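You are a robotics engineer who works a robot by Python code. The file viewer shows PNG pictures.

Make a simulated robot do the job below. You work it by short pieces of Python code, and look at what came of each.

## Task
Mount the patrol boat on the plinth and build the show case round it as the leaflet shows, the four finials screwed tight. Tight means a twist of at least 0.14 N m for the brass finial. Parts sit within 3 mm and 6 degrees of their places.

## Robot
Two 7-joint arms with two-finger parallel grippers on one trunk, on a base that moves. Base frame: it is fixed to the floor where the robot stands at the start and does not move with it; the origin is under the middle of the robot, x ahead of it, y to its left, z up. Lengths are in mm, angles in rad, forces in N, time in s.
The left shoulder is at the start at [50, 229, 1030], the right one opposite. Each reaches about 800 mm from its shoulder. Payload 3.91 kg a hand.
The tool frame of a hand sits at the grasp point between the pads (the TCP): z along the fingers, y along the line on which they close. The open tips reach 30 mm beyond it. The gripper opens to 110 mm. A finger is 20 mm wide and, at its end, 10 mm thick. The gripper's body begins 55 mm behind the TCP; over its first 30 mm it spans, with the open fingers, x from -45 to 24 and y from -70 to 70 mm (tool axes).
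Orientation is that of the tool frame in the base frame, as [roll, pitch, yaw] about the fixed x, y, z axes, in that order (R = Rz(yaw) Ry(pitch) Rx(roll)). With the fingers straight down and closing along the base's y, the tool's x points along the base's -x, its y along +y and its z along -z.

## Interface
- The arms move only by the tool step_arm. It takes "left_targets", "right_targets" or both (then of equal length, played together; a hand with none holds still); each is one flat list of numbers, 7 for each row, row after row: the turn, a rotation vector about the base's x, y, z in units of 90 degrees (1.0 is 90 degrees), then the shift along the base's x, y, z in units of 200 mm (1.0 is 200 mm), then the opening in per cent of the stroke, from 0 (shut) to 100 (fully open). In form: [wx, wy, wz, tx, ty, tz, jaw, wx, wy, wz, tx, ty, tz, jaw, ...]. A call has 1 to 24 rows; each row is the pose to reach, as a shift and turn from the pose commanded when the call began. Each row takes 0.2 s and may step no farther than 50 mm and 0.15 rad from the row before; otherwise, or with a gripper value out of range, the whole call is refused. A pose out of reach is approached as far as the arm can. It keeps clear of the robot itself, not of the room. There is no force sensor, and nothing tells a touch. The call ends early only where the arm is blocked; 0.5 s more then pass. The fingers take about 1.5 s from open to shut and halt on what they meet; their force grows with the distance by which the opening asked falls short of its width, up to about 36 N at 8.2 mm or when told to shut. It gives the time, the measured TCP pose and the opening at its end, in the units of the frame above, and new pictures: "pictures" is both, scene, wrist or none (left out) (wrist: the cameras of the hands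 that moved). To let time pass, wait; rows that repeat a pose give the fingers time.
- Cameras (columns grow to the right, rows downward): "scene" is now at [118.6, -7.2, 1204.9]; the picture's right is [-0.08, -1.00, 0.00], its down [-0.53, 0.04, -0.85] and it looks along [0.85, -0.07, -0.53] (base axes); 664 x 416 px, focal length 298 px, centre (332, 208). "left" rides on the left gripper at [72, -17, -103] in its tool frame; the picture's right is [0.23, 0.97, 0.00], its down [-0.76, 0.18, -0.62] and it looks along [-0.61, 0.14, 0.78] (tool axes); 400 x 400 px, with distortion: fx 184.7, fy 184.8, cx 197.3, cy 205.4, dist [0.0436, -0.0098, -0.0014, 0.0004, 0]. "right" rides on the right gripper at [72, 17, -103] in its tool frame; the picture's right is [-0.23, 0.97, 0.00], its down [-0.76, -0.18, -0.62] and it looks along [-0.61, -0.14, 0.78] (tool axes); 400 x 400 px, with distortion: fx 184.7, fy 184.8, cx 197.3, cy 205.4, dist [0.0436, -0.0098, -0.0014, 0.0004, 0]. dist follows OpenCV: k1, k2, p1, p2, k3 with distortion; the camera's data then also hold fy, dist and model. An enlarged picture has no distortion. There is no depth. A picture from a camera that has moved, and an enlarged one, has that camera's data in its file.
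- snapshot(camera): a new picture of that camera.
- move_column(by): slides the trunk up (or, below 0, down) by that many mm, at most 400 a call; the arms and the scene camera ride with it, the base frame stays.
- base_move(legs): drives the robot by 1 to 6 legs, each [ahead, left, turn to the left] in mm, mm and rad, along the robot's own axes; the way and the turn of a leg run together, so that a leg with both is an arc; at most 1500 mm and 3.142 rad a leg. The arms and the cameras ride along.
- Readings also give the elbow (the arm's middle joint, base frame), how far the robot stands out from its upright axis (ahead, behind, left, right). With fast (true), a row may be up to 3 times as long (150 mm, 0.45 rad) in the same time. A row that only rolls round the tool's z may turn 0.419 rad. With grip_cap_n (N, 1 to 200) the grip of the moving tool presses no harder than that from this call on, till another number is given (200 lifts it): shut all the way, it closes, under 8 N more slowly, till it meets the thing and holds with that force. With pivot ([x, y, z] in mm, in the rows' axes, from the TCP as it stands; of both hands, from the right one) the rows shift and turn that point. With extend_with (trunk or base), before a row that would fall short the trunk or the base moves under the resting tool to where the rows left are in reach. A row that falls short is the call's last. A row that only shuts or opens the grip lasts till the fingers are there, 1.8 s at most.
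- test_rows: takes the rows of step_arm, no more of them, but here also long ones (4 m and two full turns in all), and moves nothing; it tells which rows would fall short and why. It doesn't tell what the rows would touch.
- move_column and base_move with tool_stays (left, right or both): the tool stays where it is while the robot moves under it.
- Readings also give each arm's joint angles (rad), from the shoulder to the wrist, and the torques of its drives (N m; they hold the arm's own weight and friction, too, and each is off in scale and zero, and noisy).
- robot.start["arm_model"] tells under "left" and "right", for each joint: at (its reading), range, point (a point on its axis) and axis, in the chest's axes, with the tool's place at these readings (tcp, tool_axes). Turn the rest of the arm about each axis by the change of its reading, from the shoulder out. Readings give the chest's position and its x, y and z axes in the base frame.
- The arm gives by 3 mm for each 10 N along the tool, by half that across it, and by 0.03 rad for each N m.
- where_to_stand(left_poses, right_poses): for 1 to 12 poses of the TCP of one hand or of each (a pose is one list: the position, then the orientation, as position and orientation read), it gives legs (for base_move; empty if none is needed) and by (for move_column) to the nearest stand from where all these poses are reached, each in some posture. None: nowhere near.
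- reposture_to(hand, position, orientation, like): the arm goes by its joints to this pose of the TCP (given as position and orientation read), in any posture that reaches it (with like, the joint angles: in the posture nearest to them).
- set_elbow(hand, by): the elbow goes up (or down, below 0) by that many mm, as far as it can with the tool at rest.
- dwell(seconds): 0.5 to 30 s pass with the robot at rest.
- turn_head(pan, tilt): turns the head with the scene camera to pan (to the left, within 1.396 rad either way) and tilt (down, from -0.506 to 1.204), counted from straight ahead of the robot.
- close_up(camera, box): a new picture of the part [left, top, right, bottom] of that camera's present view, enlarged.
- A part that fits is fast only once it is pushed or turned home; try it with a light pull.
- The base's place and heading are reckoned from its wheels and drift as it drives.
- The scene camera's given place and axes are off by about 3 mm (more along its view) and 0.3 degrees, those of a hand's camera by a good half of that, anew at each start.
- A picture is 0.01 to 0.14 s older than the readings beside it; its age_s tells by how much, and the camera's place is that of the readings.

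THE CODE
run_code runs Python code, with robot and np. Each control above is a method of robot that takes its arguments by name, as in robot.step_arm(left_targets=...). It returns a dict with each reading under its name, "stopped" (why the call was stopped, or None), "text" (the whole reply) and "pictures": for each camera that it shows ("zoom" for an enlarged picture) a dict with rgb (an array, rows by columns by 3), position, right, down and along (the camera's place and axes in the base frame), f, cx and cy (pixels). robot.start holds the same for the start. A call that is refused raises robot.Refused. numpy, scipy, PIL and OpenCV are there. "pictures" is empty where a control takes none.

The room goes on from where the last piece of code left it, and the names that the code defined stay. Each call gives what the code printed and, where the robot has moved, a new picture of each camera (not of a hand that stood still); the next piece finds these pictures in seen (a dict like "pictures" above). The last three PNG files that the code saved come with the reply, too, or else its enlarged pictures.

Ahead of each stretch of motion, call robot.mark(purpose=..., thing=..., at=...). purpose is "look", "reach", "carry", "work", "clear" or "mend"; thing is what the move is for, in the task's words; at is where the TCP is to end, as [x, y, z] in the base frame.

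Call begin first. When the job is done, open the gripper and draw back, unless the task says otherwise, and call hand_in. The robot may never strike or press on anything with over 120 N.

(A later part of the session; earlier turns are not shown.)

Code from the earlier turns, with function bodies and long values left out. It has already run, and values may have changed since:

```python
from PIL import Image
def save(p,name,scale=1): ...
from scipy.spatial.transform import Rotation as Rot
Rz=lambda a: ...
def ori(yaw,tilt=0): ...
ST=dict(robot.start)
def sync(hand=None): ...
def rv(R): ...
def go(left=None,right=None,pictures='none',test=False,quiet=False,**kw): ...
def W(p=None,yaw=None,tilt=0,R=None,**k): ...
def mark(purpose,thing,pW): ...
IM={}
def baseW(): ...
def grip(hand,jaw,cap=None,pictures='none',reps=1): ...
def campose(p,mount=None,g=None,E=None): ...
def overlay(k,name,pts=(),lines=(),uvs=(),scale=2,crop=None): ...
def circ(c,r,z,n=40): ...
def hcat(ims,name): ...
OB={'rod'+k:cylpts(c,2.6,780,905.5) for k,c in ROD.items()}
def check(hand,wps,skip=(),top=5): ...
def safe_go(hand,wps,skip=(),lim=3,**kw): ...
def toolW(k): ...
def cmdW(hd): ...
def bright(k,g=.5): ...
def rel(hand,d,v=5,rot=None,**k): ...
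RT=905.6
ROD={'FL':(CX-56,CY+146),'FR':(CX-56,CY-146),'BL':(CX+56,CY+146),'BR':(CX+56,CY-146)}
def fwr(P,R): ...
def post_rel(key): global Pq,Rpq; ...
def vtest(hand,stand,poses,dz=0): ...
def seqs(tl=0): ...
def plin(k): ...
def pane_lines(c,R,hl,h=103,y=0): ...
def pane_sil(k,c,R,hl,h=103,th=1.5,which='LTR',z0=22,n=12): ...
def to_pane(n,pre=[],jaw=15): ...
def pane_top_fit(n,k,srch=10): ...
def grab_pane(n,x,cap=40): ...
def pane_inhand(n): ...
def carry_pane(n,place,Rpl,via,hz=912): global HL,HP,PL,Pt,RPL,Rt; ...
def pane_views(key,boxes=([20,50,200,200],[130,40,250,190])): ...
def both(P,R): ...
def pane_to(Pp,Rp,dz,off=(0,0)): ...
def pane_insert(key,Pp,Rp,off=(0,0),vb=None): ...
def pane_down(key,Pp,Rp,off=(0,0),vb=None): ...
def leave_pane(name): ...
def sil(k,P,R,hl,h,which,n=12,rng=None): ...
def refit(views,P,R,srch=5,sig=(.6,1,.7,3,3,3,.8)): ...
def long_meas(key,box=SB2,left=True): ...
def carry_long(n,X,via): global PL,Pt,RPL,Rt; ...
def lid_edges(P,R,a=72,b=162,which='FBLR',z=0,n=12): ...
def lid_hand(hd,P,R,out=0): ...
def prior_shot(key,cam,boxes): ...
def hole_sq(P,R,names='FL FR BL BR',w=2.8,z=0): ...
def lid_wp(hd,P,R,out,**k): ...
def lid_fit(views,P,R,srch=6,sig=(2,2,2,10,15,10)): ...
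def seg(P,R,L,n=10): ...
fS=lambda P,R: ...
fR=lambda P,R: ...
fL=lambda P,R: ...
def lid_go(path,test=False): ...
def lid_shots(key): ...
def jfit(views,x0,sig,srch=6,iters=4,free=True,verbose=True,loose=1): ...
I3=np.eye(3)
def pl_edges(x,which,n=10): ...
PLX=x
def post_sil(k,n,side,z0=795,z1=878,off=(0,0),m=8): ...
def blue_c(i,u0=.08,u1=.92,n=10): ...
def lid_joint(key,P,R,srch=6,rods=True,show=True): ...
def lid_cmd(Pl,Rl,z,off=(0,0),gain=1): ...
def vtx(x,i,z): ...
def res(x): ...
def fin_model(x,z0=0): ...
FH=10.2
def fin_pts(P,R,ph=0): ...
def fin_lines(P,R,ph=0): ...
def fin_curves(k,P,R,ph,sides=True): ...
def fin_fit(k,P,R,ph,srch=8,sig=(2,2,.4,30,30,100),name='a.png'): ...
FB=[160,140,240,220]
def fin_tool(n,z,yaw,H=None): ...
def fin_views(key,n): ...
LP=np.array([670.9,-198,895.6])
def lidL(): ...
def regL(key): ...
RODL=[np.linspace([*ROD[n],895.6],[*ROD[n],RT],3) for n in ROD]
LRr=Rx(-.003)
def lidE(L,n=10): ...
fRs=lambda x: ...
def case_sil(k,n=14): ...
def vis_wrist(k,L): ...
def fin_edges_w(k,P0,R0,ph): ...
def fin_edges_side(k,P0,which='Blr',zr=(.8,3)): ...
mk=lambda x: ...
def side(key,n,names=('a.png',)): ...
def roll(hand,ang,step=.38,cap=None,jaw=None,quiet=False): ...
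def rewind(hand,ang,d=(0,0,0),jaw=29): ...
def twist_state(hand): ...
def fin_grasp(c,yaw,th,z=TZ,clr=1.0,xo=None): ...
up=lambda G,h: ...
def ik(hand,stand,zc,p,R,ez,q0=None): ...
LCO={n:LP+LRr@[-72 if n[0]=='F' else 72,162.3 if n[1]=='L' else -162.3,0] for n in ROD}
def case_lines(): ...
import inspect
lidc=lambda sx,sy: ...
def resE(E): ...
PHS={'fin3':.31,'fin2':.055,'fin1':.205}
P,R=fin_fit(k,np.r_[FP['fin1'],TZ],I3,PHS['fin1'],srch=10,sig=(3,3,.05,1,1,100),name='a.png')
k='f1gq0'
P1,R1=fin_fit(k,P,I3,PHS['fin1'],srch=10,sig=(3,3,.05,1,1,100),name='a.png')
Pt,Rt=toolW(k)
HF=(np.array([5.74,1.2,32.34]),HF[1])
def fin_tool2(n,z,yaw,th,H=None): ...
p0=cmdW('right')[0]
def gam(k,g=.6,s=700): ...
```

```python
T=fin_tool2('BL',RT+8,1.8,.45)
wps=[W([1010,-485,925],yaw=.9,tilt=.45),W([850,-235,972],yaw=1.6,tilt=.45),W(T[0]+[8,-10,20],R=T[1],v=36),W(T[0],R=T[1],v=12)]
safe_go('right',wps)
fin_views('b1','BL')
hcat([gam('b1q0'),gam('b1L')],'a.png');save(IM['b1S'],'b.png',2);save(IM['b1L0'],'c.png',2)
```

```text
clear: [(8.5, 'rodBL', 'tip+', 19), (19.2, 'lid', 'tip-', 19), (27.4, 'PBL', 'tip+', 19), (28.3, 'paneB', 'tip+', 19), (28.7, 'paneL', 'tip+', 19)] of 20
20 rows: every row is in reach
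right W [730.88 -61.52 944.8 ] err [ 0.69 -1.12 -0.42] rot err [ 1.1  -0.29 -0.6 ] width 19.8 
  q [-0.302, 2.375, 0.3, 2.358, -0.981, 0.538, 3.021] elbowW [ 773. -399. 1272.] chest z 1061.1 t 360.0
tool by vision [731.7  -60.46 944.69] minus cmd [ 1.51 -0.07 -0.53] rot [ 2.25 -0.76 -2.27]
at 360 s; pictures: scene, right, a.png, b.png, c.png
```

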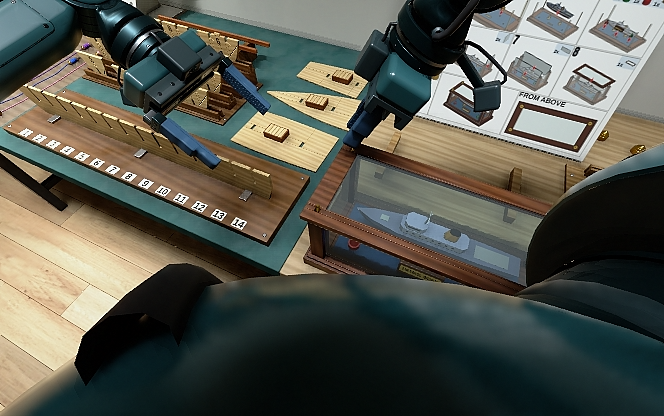

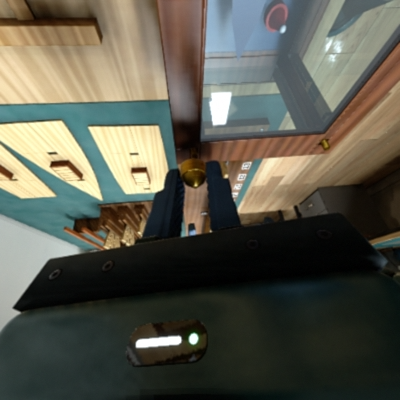

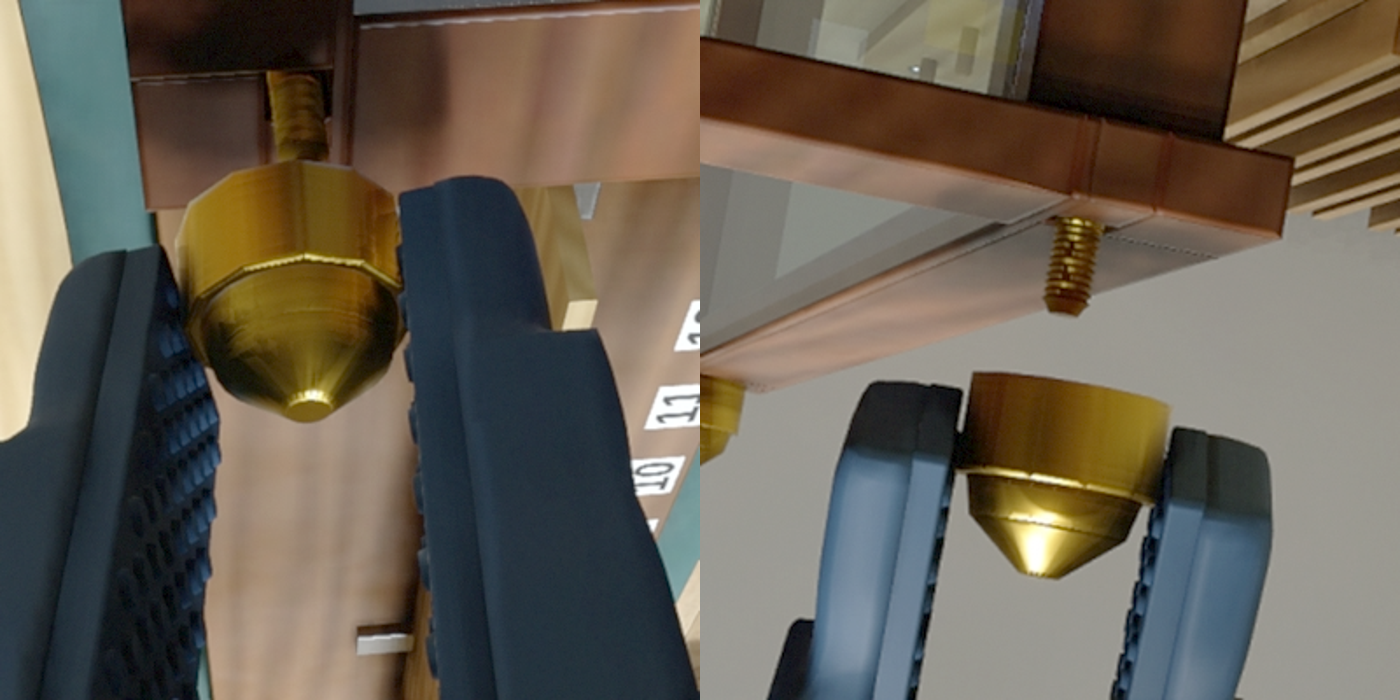

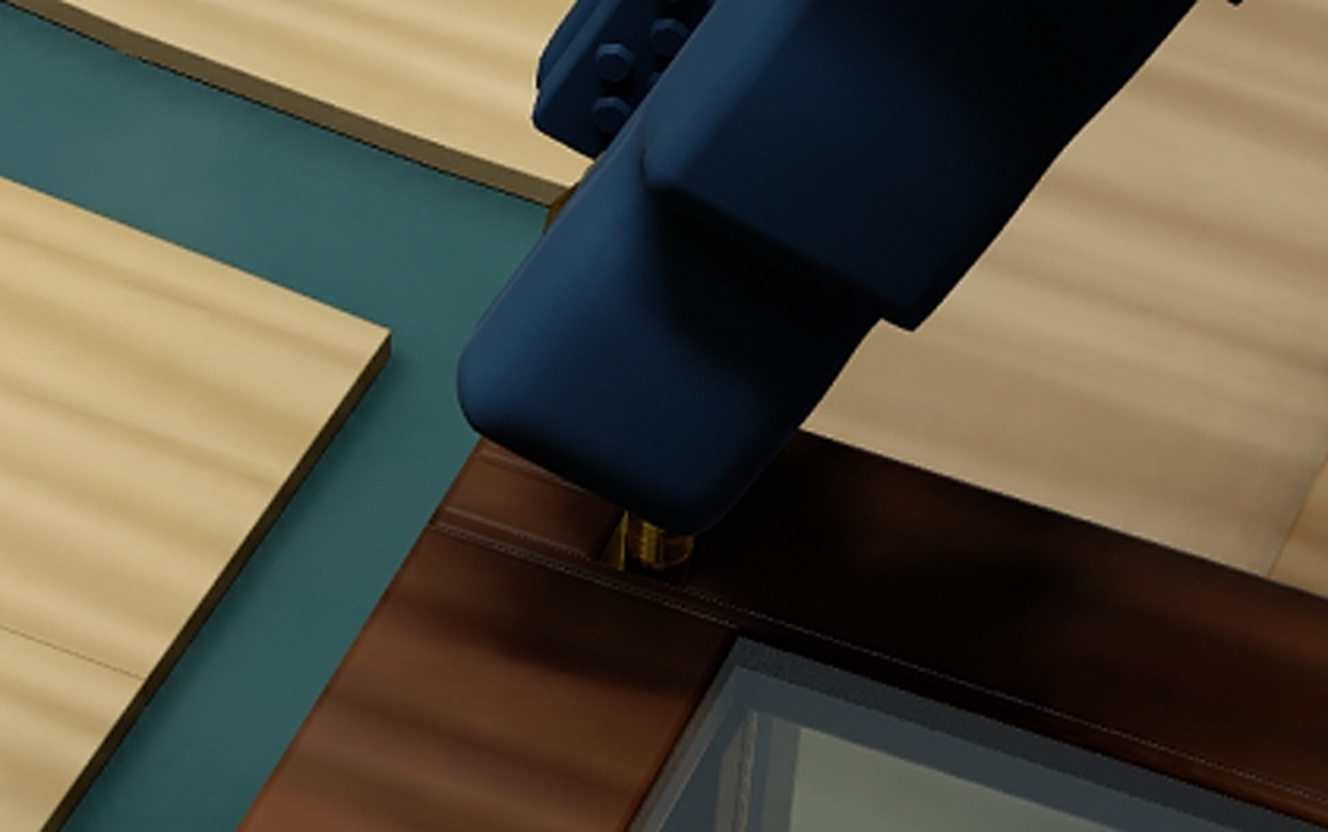

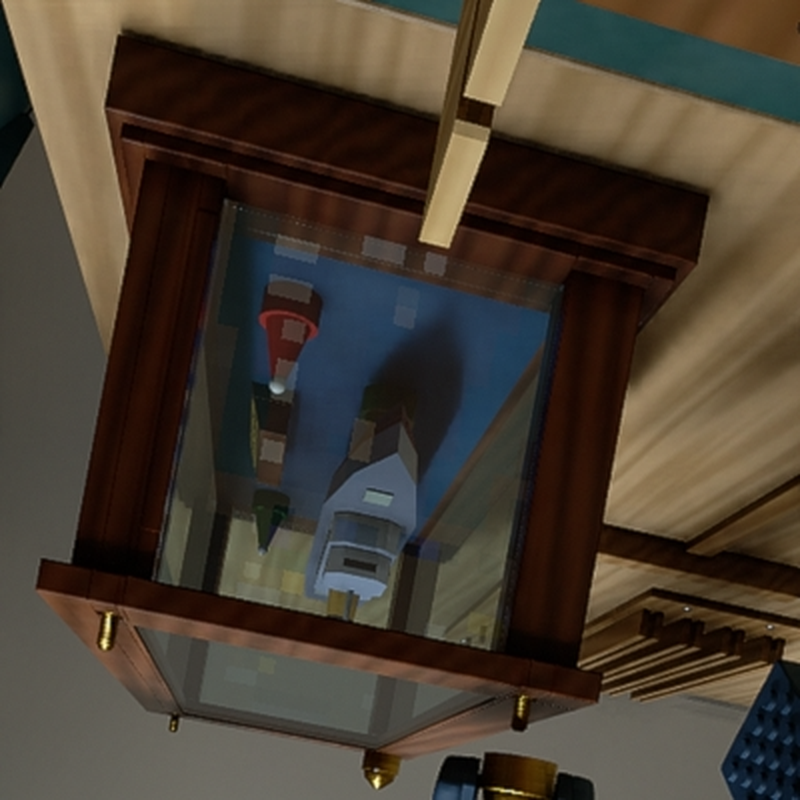

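```python
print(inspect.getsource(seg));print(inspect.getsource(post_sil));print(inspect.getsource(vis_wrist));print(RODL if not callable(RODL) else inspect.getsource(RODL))
regL('b1')
Pt,Rt=toolW('b1q0');P0=Pt+Rt@HF[0];R0=Rt@HF[1];print(P0,rv(R0))
rodl=lambda n:[circ(ROD[n],2.5,z) for z in (895.3,RT-1.2)]+[circ(ROD[n],1.5,RT)]
lidl=[np.array([LCO[a],LCO[b]]) for a,b in (('FL','BL'),('BL','BR'),('FL','FR'))]
lidl=[np.linspace(l[0],l[1],40) for l in lidl]
overlay(bright('b1L',.7),'a.png',lines=rodl('BL')+lidl+fin_lines(P0,R0,PHS['fin1']))
overlay(bright('b1q1',.7),'b.png',lines=rodl('BL')+rodl('FL')+lidl+fin_lines(P0,R0,PHS['fin1']),scale=3)
```

```text
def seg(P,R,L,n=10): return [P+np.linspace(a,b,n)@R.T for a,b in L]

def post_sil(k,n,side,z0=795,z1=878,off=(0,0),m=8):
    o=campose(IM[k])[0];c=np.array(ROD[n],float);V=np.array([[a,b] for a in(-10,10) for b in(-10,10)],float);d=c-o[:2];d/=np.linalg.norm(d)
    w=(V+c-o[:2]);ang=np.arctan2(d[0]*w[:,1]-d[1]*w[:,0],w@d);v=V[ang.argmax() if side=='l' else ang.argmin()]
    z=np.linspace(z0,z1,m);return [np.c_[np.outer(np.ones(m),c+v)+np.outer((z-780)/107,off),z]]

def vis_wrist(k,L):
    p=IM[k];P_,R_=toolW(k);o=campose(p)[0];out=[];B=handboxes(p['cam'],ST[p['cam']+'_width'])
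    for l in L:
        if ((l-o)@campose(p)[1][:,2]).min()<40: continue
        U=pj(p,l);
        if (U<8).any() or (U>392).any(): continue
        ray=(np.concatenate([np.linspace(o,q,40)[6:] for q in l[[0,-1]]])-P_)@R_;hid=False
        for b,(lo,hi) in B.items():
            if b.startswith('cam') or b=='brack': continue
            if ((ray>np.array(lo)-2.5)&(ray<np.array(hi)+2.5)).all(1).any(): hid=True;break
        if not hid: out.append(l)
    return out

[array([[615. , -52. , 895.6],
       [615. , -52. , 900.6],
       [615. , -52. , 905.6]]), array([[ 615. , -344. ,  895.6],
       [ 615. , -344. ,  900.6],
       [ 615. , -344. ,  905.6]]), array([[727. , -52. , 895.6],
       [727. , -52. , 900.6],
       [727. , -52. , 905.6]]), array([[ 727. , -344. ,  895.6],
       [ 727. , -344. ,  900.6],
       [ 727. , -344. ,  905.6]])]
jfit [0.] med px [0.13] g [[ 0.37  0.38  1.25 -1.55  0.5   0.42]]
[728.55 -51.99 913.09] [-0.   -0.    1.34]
at 360 s; pictures: a.png, b.png
```

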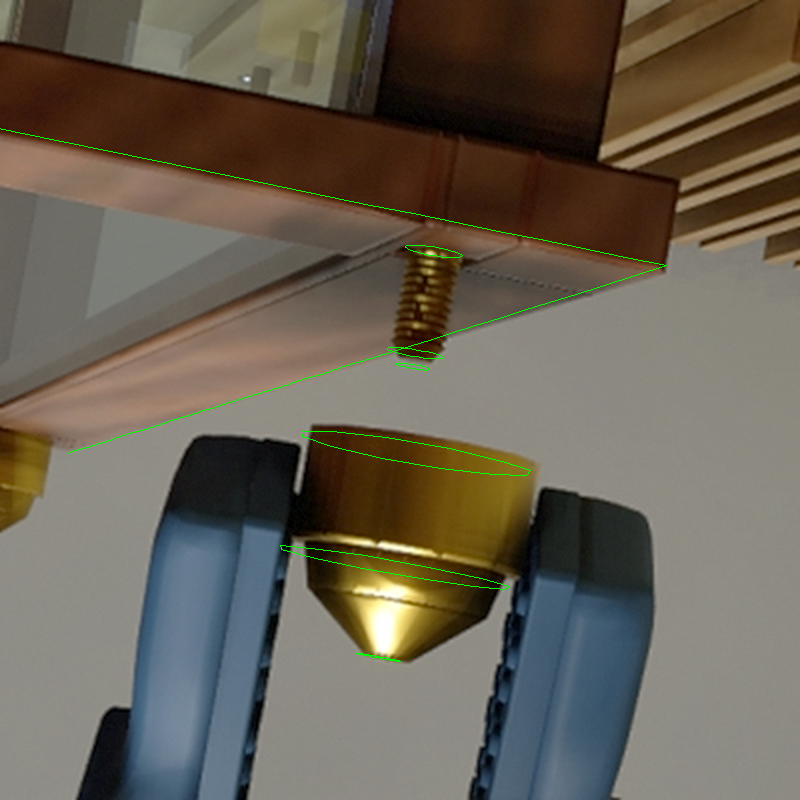

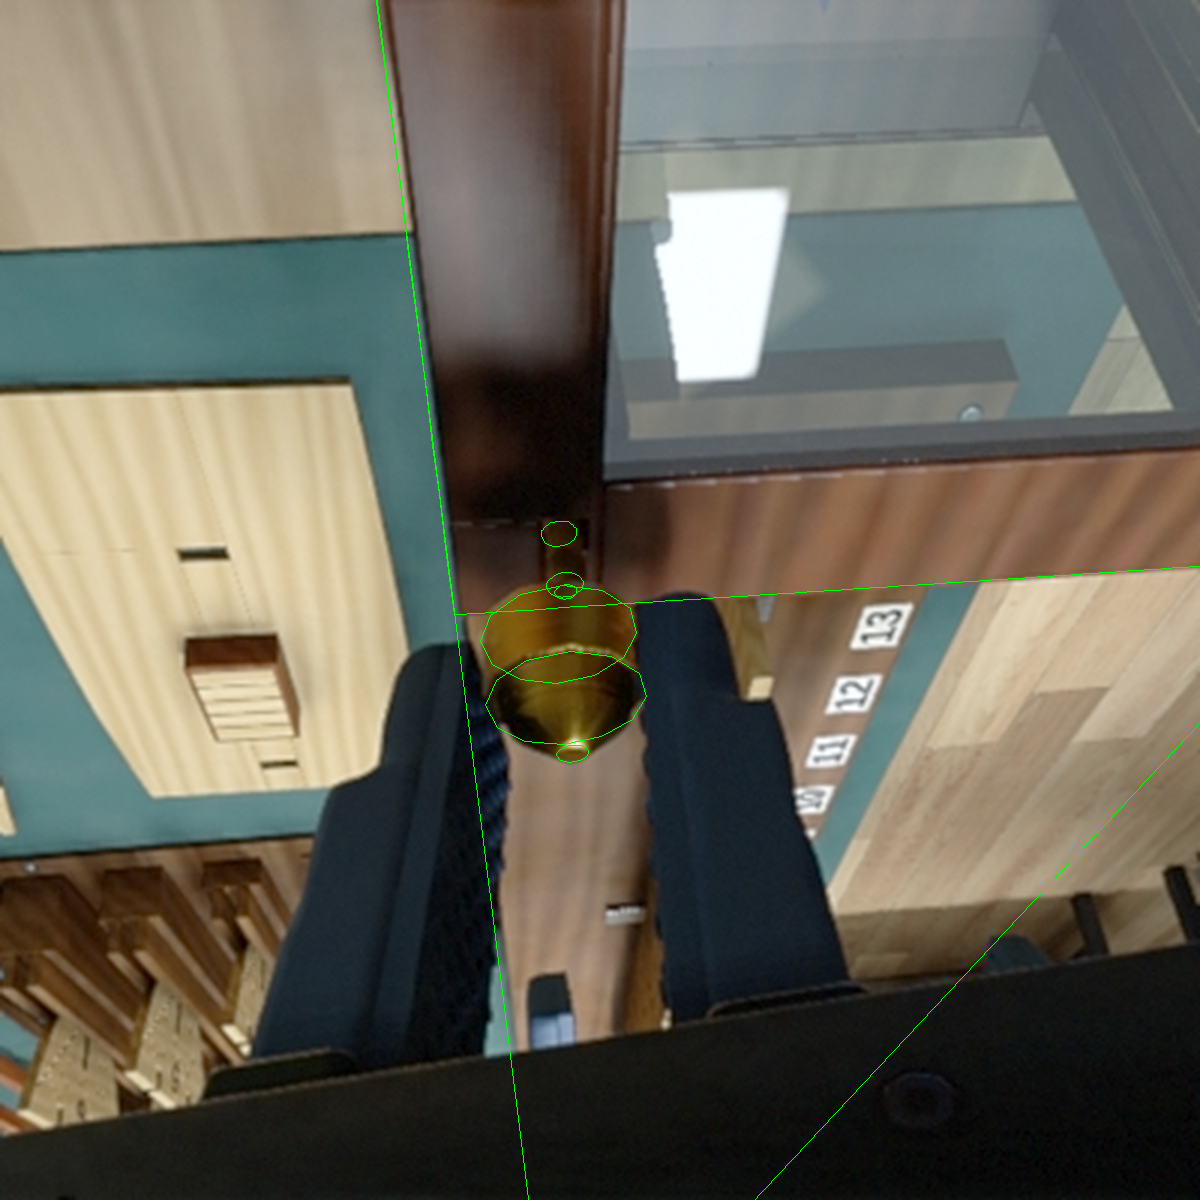

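```python
def rod_sil(k,n,z0=897,z1=903,r=2.45,off=(0,0)):
    o=campose(IM[k])[0];c=np.array(ROD[n],float)+off;d=c-o[:2];d/=np.linalg.norm(d);nn=np.array([-d[1],d[0]])
    return [np.linspace(np.r_[c+s*r*nn,z0],np.r_[c+s*r*nn,z1],6) for s in(-1,1)]
def lidseg(L,n=10): return seg(LP,LRr,L,n)
def fin_sideE(k,P0,R0,ph):
    """edges of the collar seen from the side: both flanks, near collar top edge, bottom"""
    o=(campose(IM[k])[0]-P0)@R0;az=np.arctan2(o[1],o[0]);a=ph+np.arange(12)*np.pi/6
    iL=np.argmax(np.sin(a-az));iR=np.argmin(np.sin(a-az));near=[i for i in range(12) if np.cos(a[i]+np.pi/12-az)>.45];far=[i for i in range(12) if np.cos(a[i]+np.pi/12-az)<-.45]
    def f(P,R):
        v=fin_pts(P,R,ph);e=lambda i,z:np.linspace(v(i,z)*.8+v(i+1,z)*.2,v(i,z)*.2+v(i+1,z)*.8,4)
        return [np.linspace(v(i,.6),v(i,3),6) for i in(iL,iR)]+[e(i,0) for i in (near if o[2]>0 else far)]+[e(i,FH) for i in near]
    return f
def joint(key,n,P0,R0,ph,wl,ll):
    fw=fin_edges_w(key+'q0',P0,R0,ph);fs=fin_sideE(key+'L',P0,R0,ph)
    mk=lambda x:(P0+x[:3],Rot.from_rotvec(np.r_[x[3:5],0]/1000).as_matrix()@R0@Rz(x[5]/1000))
    views=[(key+'q0',lambda x:fw(*mk(x))+rod_sil(key+'q0',n,z0=897,z1=902,off=x[6:8])),(key+'q1',lambda x:wl),(key+'L',lambda x:fs(*mk(x))+rod_sil(key+'L',n,off=x[6:8])+ll),
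           (key+'L0',lambda x:pl_edges(PLX,'Lb FtL BtL')+lidL())]
    x=jfit(views,np.zeros(8),[2,2,2,15,15,40,.4,.4],srch=7);P,R=mk(x)
    print('finial',P,'tilt',R[:2,2]*1000,'rod',ROD[n]+x[6:8],'offset',P[:2]-ROD[n]-x[6:8])
    L=rodl(n)+lidl+fin_lines(P,R,ph);overlay(bright(key+'L',.7),'t.png',lines=L);a=Image.open('t.png').copy();overlay(bright(key+'q0',.7),'t.png',lines=L);hcat([a,Image.open('t.png').copy()],'a.png')
    return P,R,x
wl=lidseg([([-30,162.3,0],[40,162.3,0]),([72,150,0],[72,90,0])])
ll=lidseg([([30,162.3,0],[70,162.3,0]),([72,155,0],[72,20,0])])
P,R,x=joint('b1','BL',P0+[.5,0,-.4],R0,PHS['fin1'],wl,ll)
```

```text
jfit [  0.36  -0.85  -0.47 -33.28   3.47   0.71   0.23   0.31] med px [0.3, 0.12, 0.24, 0.19] g [[ 0.48  0.09  1.62 -1.59  0.38 -0.25]
 [-0.63 -0.51  0.34 -0.25 -0.78 -0.13]]
finial [729.41 -52.84 912.22] tilt [ 1.95 33.35] rod [727.23 -51.69] offset [ 2.18 -1.15]
at 360 s; pictures: t.png, a.png
```

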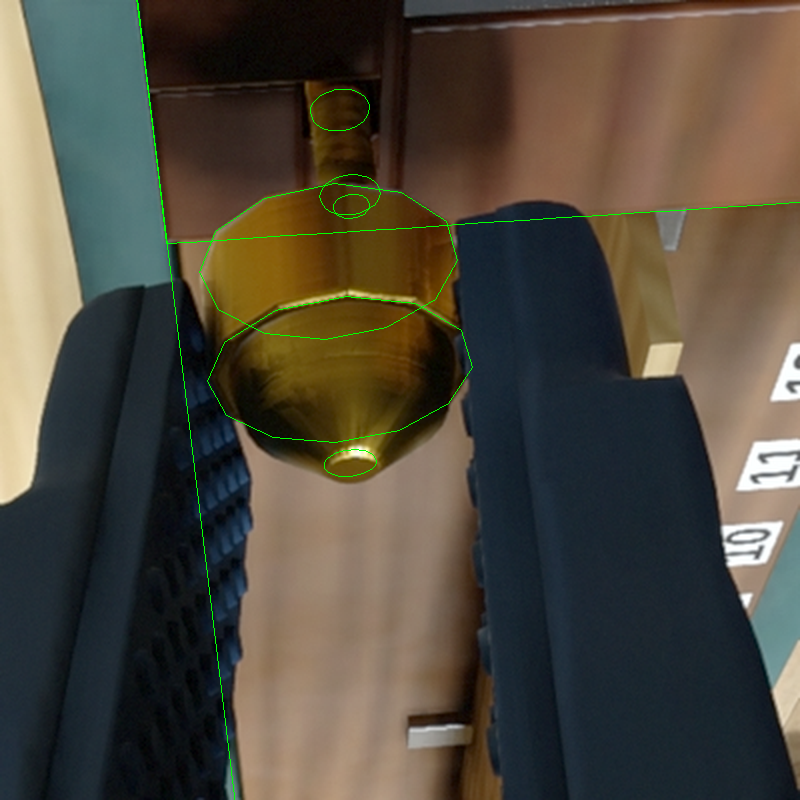

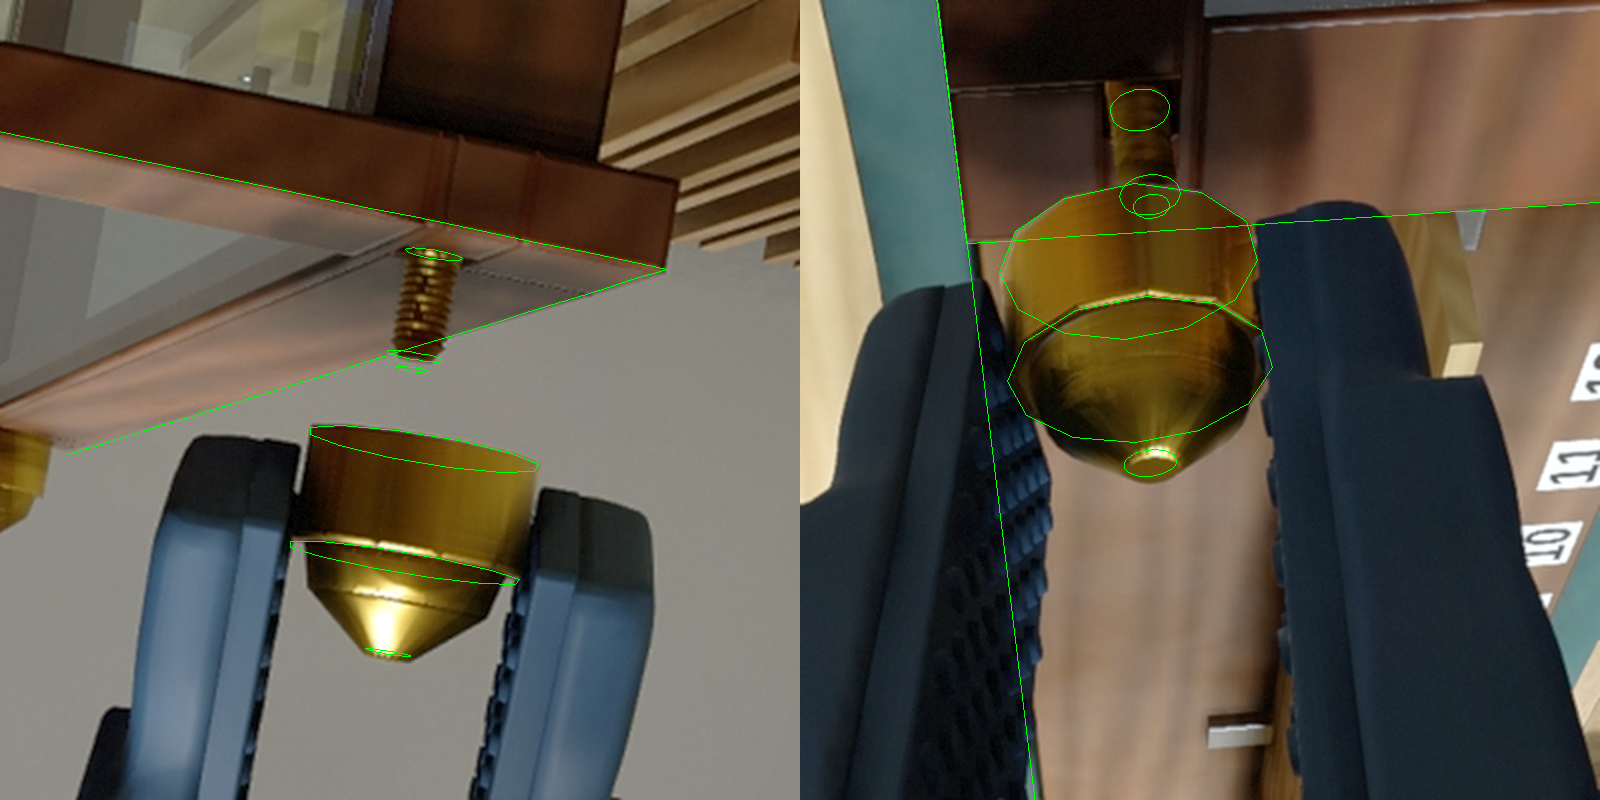

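```python
Pt,Rt=toolW('b1q0');HF=((P+[0,.3,0]-Pt)@Rt,HF[1]);print(HF[0])
def fin_move(d,dyaw=0,v=5,**k):
    p,R_=cmdW('right');c=p+R_@HF[0];R2=Rz(dyaw)@R_
    return go(right=[W(c+np.array(d,float)-R2@HF[0],R=R2,v=v)],**k)
fin_move([-2.1,.8,-5.8],.06,v=4)
fin_views('b2','BL')
Pt,Rt=toolW('b2q0');P0=Pt+Rt@HF[0];R0=Rt@HF[1]
def joint(key,n,P0,R0,ph,wl,ll,st=4,rodw=True):
    fw=fin_edges_w(key+'q0',P0,R0,ph);fs=fin_sideE(key+'L',P0,R0,ph)
    mk=lambda x:(P0+x[:3],Rot.from_rotvec(np.r_[x[3:5],0]/1000).as_matrix()@R0@Rz(x[5]/1000))
    views=[(key+'q0',lambda x:fw(*mk(x))+(rod_sil(key+'q0',n,z0=895,z1=898,off=x[6:8]) if rodw else [])),(key+'q1',lambda x:wl),(key+'L',lambda x:fs(*mk(x))+rod_sil(key+'L',n,off=x[6:8])+ll),
           (key+'L0',lambda x:pl_edges(PLX,'Lb FtL BtL')+lidL())]
    x=jfit(views,np.zeros(8),[2,2,2,st,st,40,.4,.2],srch=7);P,R=mk(x)
    print('finial',P,'tilt',R[:2,2]*1000,'rod',ROD[n]+x[6:8],'offset',P[:2]-ROD[n]-x[6:8])
    L=rodl(n)+lidl+fin_lines(P,R,ph);overlay(bright(key+'L',.7),'a.png',lines=L);a=Image.open('a.png').copy();overlay(bright(key+'q0',.7),'a.png',lines=L);hcat([a,Image.open('a.png').copy()],'a.png')
    return P,R,x
P,R,x=joint('b2','BL',P0,R0,PHS['fin1'],wl,ll,rodw=False)
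```

```text
[ 6.46  1.18 32.24]
right W [729.57 -59.41 938.5 ] err [ 1.02 -0.01 -0.92] rot err [ 2.58 -1.67 -3.47] width 19.8 
  q [-0.335, 2.349, 0.316, 2.349, -0.983, 0.553, 2.953] elbowW [ 780. -396. 1263.] chest z 1061.2 t 360.9
tool by vision [730.54 -59.17 939.04] minus cmd [ 1.99  0.23 -0.38] rot [ 0.95 -2.68 -3.61]
jfit [ 0.76 -0.5  -0.22  1.12 -2.87 15.04 -0.   -0.  ] med px [0.18, 0.19, 0.33, 0.24] g [[ 0.16 -0.11  1.84 -1.91  0.1   1.13]
 [-0.68 -0.32  0.01  0.28 -0.53  0.11]]
finial [727.94 -52.09 906.98] tilt [-6.45  0.2 ] rod [727. -52.] offset [ 0.94 -0.09]
at 361 s; pictures: scene, right, a.png
```

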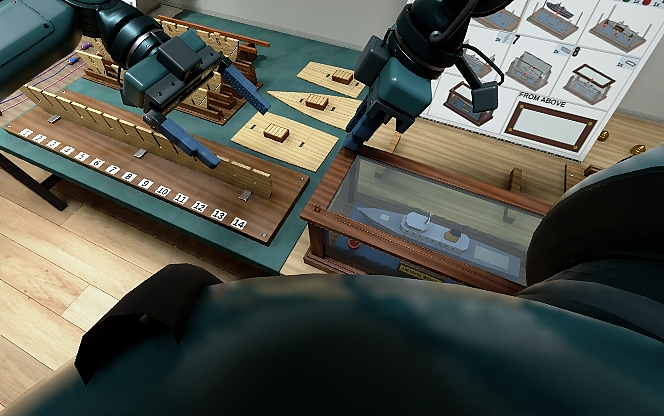

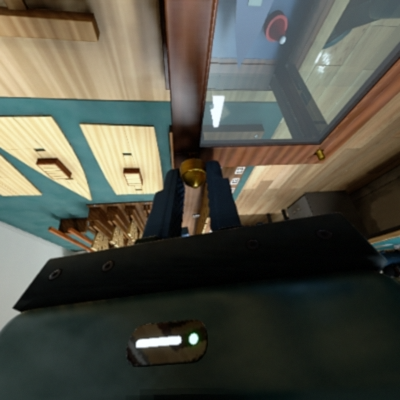

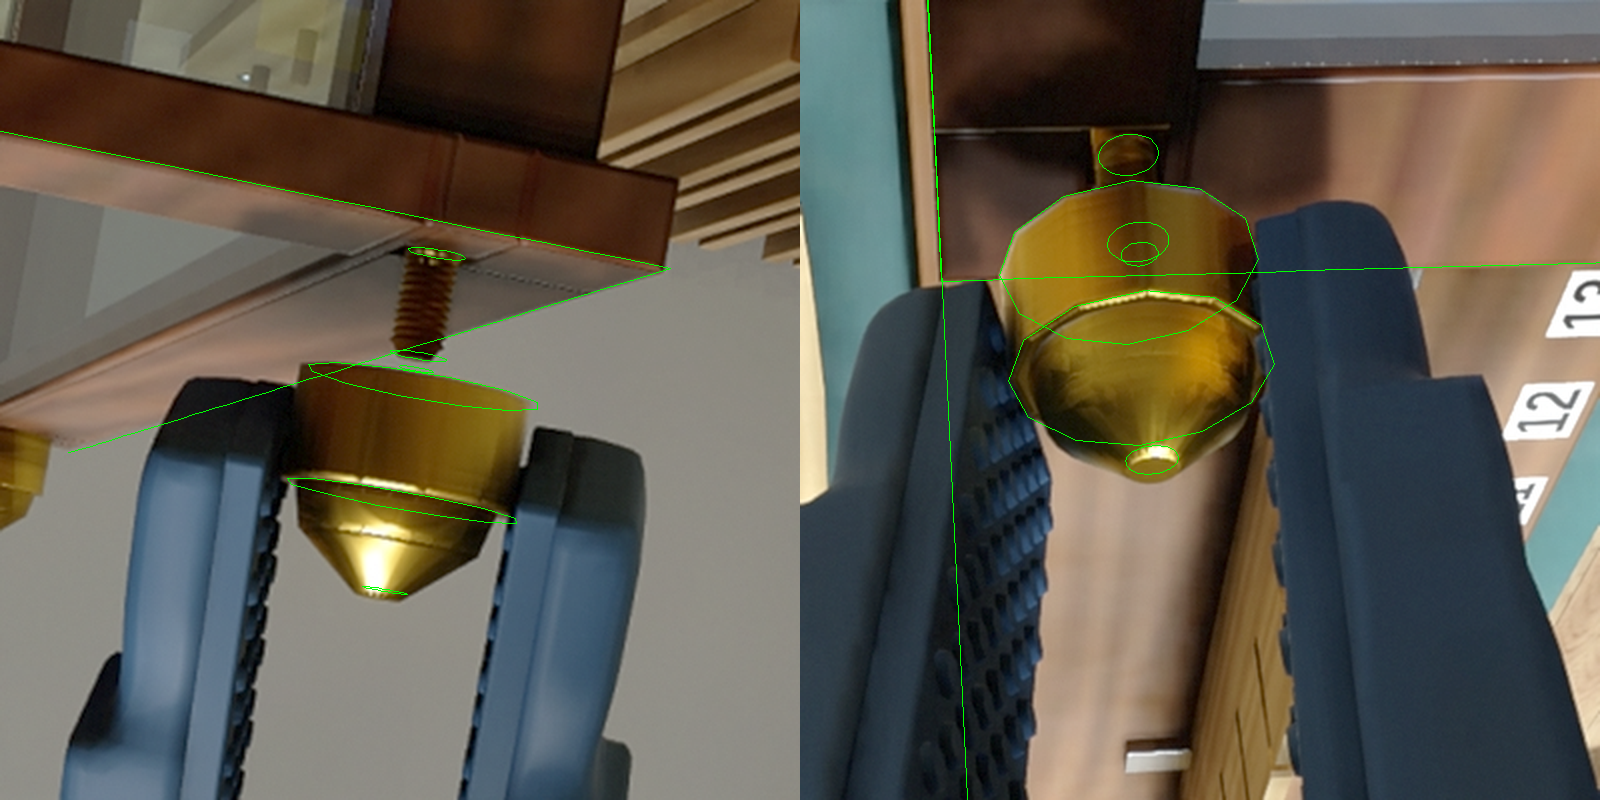

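```python
tq0=np.array(ST['right_joint torques'])
fin_move([-.3,0,-8.0],v=3)
print(np.array(ST['right_joint torques'])-tq0)
side('b3','BL')
```

```text
right W [729.07 -60.62 932.  ] err [ 0.83 -1.22  0.58] rot err [-0.81 -0.8  -2.6 ] width 19.8 
  q [-0.358, 2.367, 0.305, 2.353, -1.0, 0.522, 2.964] elbowW [ 780. -392. 1264.] chest z 1061.2 t 362.0
[ 0.25 -0.81  1.38 -0.15  0.08 -0.52  0.  ]
tool by vision [730.03 -59.66 932.18] minus cmd [ 1.78 -0.26  0.76] rot [-0.52 -1.39 -3.82]
at 362 s; pictures: scene, right, a.png
```

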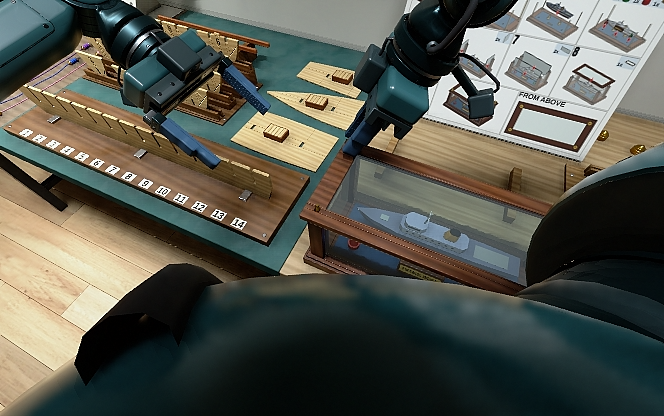

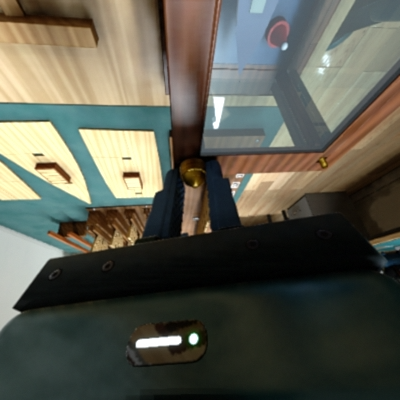

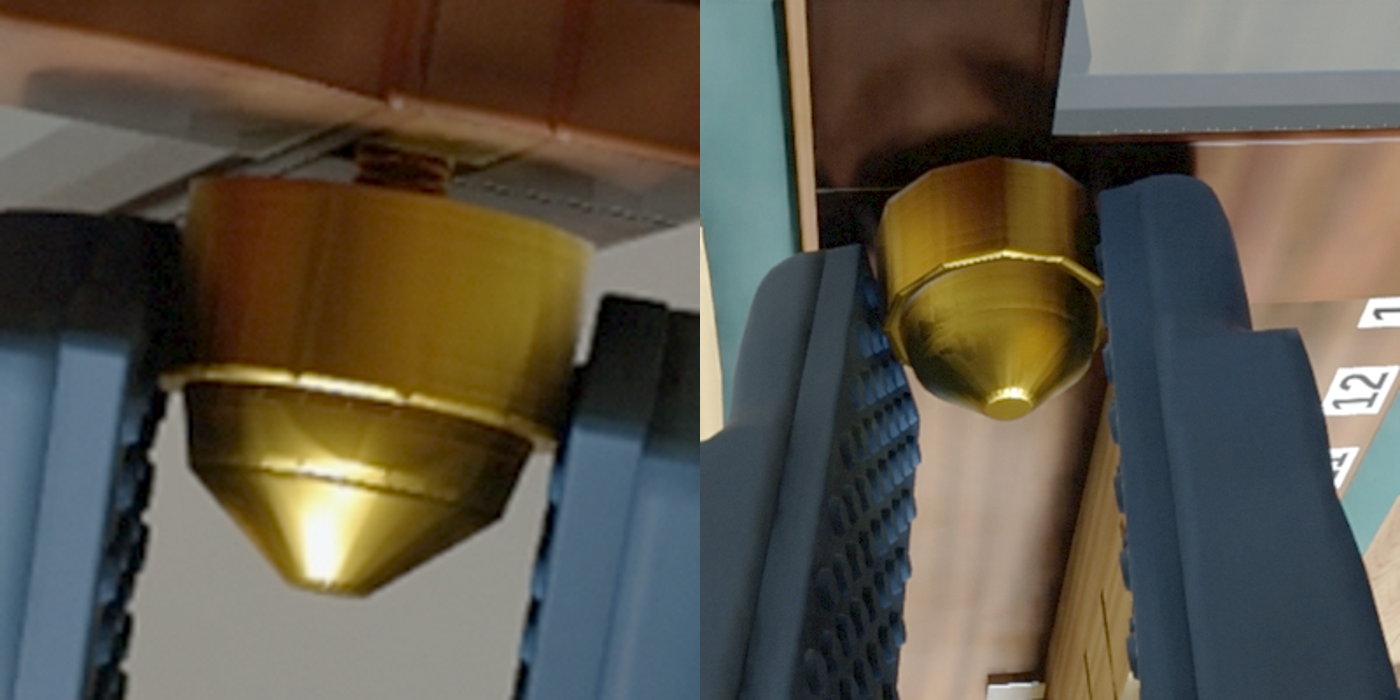

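```python
HV=np.array([-0.4,1.3,29.7])
off=np.array([1.6,-.1,0])  # vision minus command
Vp,VR=fin_tool('BL',898.7,1.86,HV);Vp=Vp-off
mark('work','finial',Vp)
check('right',[W(Vp,R=VR,jaw=29)],skip=('rodBL',));go(right=[W(Vp,R=VR,jaw=29)],test=True)
grip('right',29)
go(right=[W(Vp,R=VR,v=8,w=.12)])
side('b4','BL')
```

```text
clear: [(3.5, 'lid', 'tip-', 3), (11.7, 'PBL', 'tip+', 2), (12.7, 'paneL', 'tip+', 4), (13.7, 'paneB', 'tip-', 1), (72.7, 'PFL', 'fing+', 4)] of 5
5 rows: right hand would fall short: row 4, 5 (row 4: joint 2, 7 at its end (1 is at the shoulder); short by 3.0 mm and 0.105 rad; another posture of the arm reaches the last pose; with extend_with the robot looks for a place from which the rows are in reach)
right W [730.07 -58.84 931.6 ] err [1.82 0.56 0.18] rot err [-1.11  0.23 -2.09] width 28.9 
  q [-0.363, 2.367, 0.309, 2.349, -0.998, 0.522, 2.962] elbowW [ 779. -388. 1264.] chest z 1061.2 t 362.5
right W [729.24 -55.52 930.4 ] err [ 2.48 -3.61  2.  ] rot err [155.76  51.53   5.02] width 28.9 
  q [-0.461, 2.564, 0.45, 2.229, -0.888, 0.757, 2.998] elbowW [ 764. -329. 1290.] chest z 1061.0 t 363.6
tool by vision [730.09 -54.65 930.34] minus cmd [ 3.32 -2.74  1.94] rot [154.82  50.65   4.63]
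at 364 s; pictures: scene, right, a.png
```

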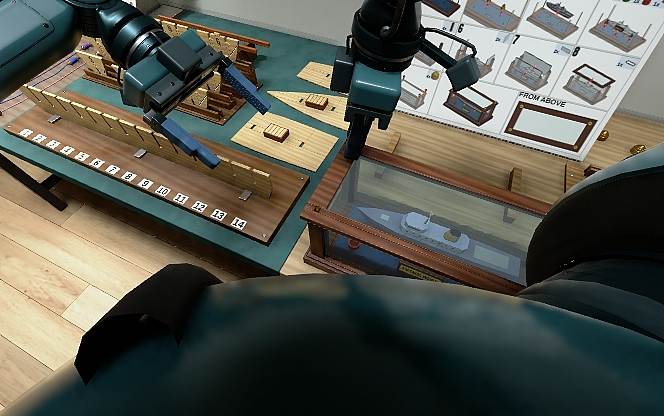

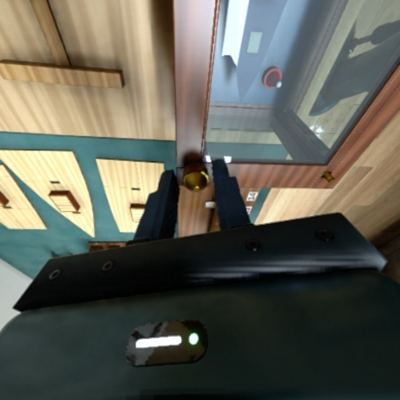

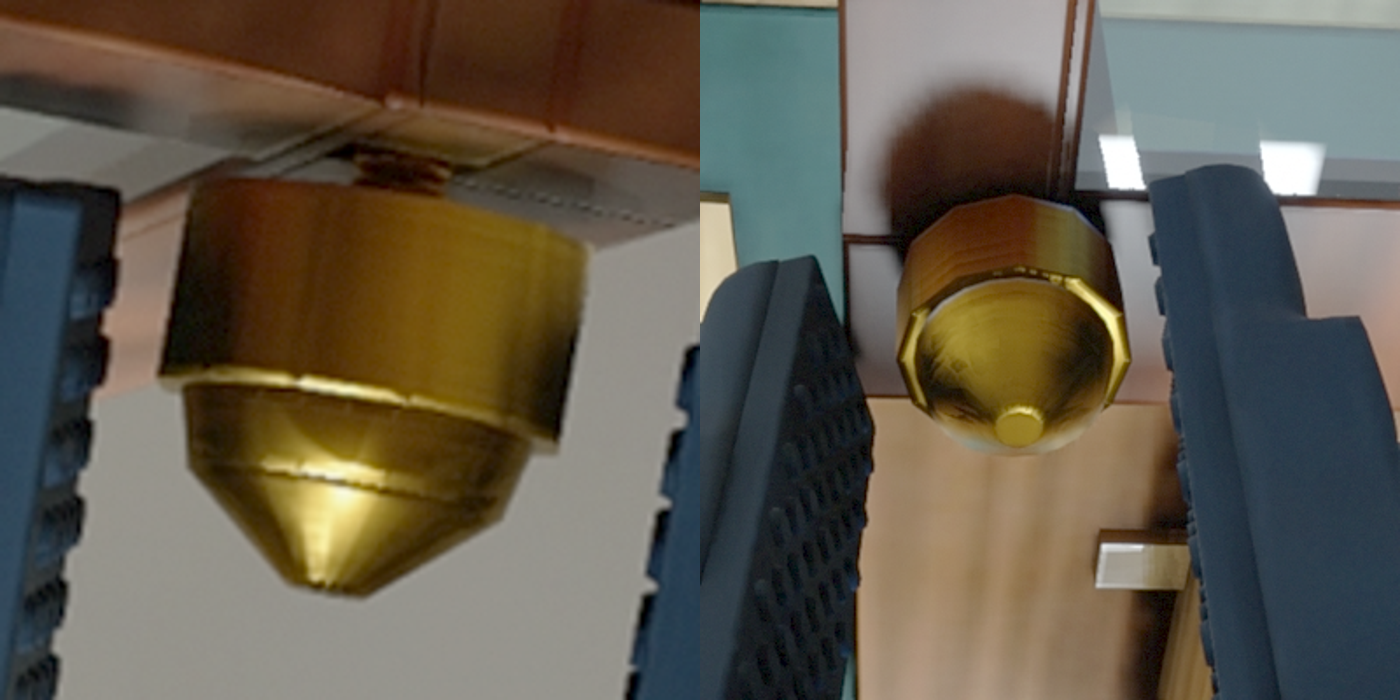

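```python
print(robot.test_rows(right_targets=[0,0,0,0,0,0,29/1.1])['text'])
sync('right');print(cmdW('right'))
for k in (0,1,2,3):
    Vp,VR=fin_tool('BL',898.7,1.86+k*np.pi/6,HV);Vp=Vp-[.9,.8,0]
    go(right=[W(Vp,R=VR,jaw=29)],test=True)
print([ (j['range']) for j in robot.start['arm_model']['right']['joints']] if 'joints' in robot.start['arm_model']['right'] else robot.start['arm_model']['right'])
Vp,VR=fin_tool('BL',898.7,1.86,HV)
for zc in (1061,1130,1200):
  for ez in (1290,1220,1150,1080):
    q,e,pts=ik('right',baseW(),zc,Vp,VR,ez,np.array(ST['right_joint angles']));print(zc,ez,q,round(e,1),pts[3].round())
```

```text
every row is in reach
(array([729.24, -55.52, 930.4 ]), array([[ 0.29, -0.96, -0.05],
       [-0.94, -0.29,  0.15],
       [-0.16,  0.  , -0.99]]))
3 rows: right hand would fall short: row 2, 3 (row 2: joint 2, 7 at its end (1 is at the shoulder); short by 4.0 mm and 0.087 rad; another posture of the arm reaches the last pose; with extend_with the robot looks for a place from which the rows are in reach)
5 rows: every row is in reach
9 rows: every row is in reach
13 rows: every row is in reach
{'at': [1.46224, 0.73286, -1.04667, 2.03069, -1.4371, 2.00992, -1.83452], 'range': [[-1.15192, 2.96706], [-0.40143, 2.56563], [-2.56563, 2.56563], [0.03491, 2.51327], [-2.86234, 2.86234], [-2.00713, 2.00713], [-3.00197, 3.00197]], 'point': [[50.0, -164.6, 0.0], [50.0, -229.0, 0.0], [118.7, -291.2, -7.5], [291.7, -423.5, -16.3], [333.2, -345.9, 27.0], [381.4, -167.7, 113.8], [381.5, -167.7, 58.8]], 'axis': [[0.0, -1.0, 0.0], [-0.1083, 0.0, -0.9941], [0.7389, -0.6689, -0.0805], [-0.239, -0.372, 0.8969], [0.2365, 0.8736, 0.4254], [-0.9652, 0.2614, -0.0002], [0.0002, 0.0001, -1.0]], 'slides': [False, False, False, False, False, False, False], 'tcp': [381.5, -167.7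, -76.2], 'tool_axes': [[-1.0, 0.0007, -0.0002], [0.0007, 1.0, 0.0001], [0.0002, 0.0001, -1.0]]}
1061 1290 [-0.55  2.65  0.54  2.14 -0.88  0.92  3.06] 0.0 [ 763. -296. 1290.]
1061 1220 [-0.8   2.41  0.87  2.14 -1.15  1.2   3.25] 0.0 [ 822. -319. 1220.]
1061 1150 [-1.12  2.28  1.26  2.14 -1.31  1.45  3.35] 0.0 [ 853. -324. 1150.]
1061 1080 [-1.49  2.26  1.68  2.14 -1.43  1.69  3.4 ] 0.0 [ 865. -317. 1080.]
1130 1290 [-0.85  2.53  0.68  2.16 -1.25  0.94  3.3 ] 0.0 [ 818. -282. 1290.]
1130 1220 [-1.12  2.34  1.01  2.16 -1.43  1.22  3.37] 0.0 [ 852. -307. 1220.]
1130 1150 [-1.46  2.26  1.4   2.16 -1.56  1.46  3.39] 0.0 [ 865. -318. 1150.]
1130 1080 [-1.83  2.27  1.83  2.16 -1.68  1.71  3.38] 0.0 [ 862. -319. 1080.]
1200 1290 [-1.15  2.47  0.77  2.12 -1.54  0.96  3.44] 0.0 [ 847. -268. 1290.]
1200 1220 [-1.44  2.32  1.13  2.12 -1.68  1.23  3.42] 0.0 [ 864. -300. 1220.]
1200 1150 [-1.81  2.26  1.55  2.12 -1.8   1.48  3.38] 0.0 [ 862. -320. 1150.]
1200 1080 [-2.18  2.31  1.98  2.12 -1.94  1.72  3.3 ] 0.0 [ 842. -328. 1080.]
at 364 s; pictures: scene
```

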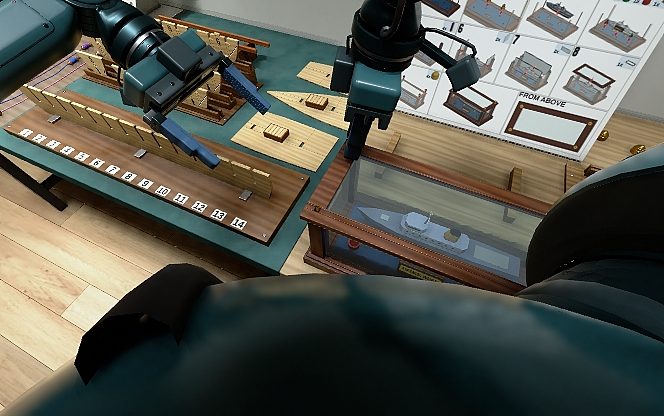

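```python
Vp,VR=fin_tool('BL',898.9,1.86+np.pi/6,HV);Vp=Vp-[.9,.8,0]
safe_go('right',[W(Vp,R=VR,jaw=29)],skip=('rodBL',),lim=2)
side('b5','BL')
k='b5q0';P,R=fin_fit(k,np.r_[ROD['BL'],898.2],I3,1.598,srch=10,sig=(3,3,.05,1,1,100),name='b.png');Pt,Rt=toolW(k);print('in hand',(P-Pt)@Rt,rv(R))
```

```text
clear: [(3.7, 'lid', 'tip+', 3), (12.0, 'PBL', 'tip-', 4), (13.1, 'paneB', 'tip+', 4), (13.3, 'paneL', 'tip+', 4), (73.4, 'boat', 'tip+', 1)] of 5
5 rows: every row is in reach
right W [727.68 -51.24 929.4 ] err [0.4  0.89 0.8 ] rot err [-0.19 -3.96 -2.94] width 28.9 
  q [-0.689, 2.484, 0.742, 2.15, -1.072, 1.096, 2.686] elbowW [ 803. -311. 1249.] chest z 1062.0 t 365.1
tool by vision [728.51 -50.74 929.31] minus cmd [1.23 1.39 0.71] rot [-1.68 -4.63 -3.45]
fit [-0.86  0.94  0.   -0.   -0.01 32.72] med 0.21
in hand [-1.63  1.93 31.1 ] [-0.   -0.    0.03]
at 365 s; pictures: scene, right, a.png, b.png
```

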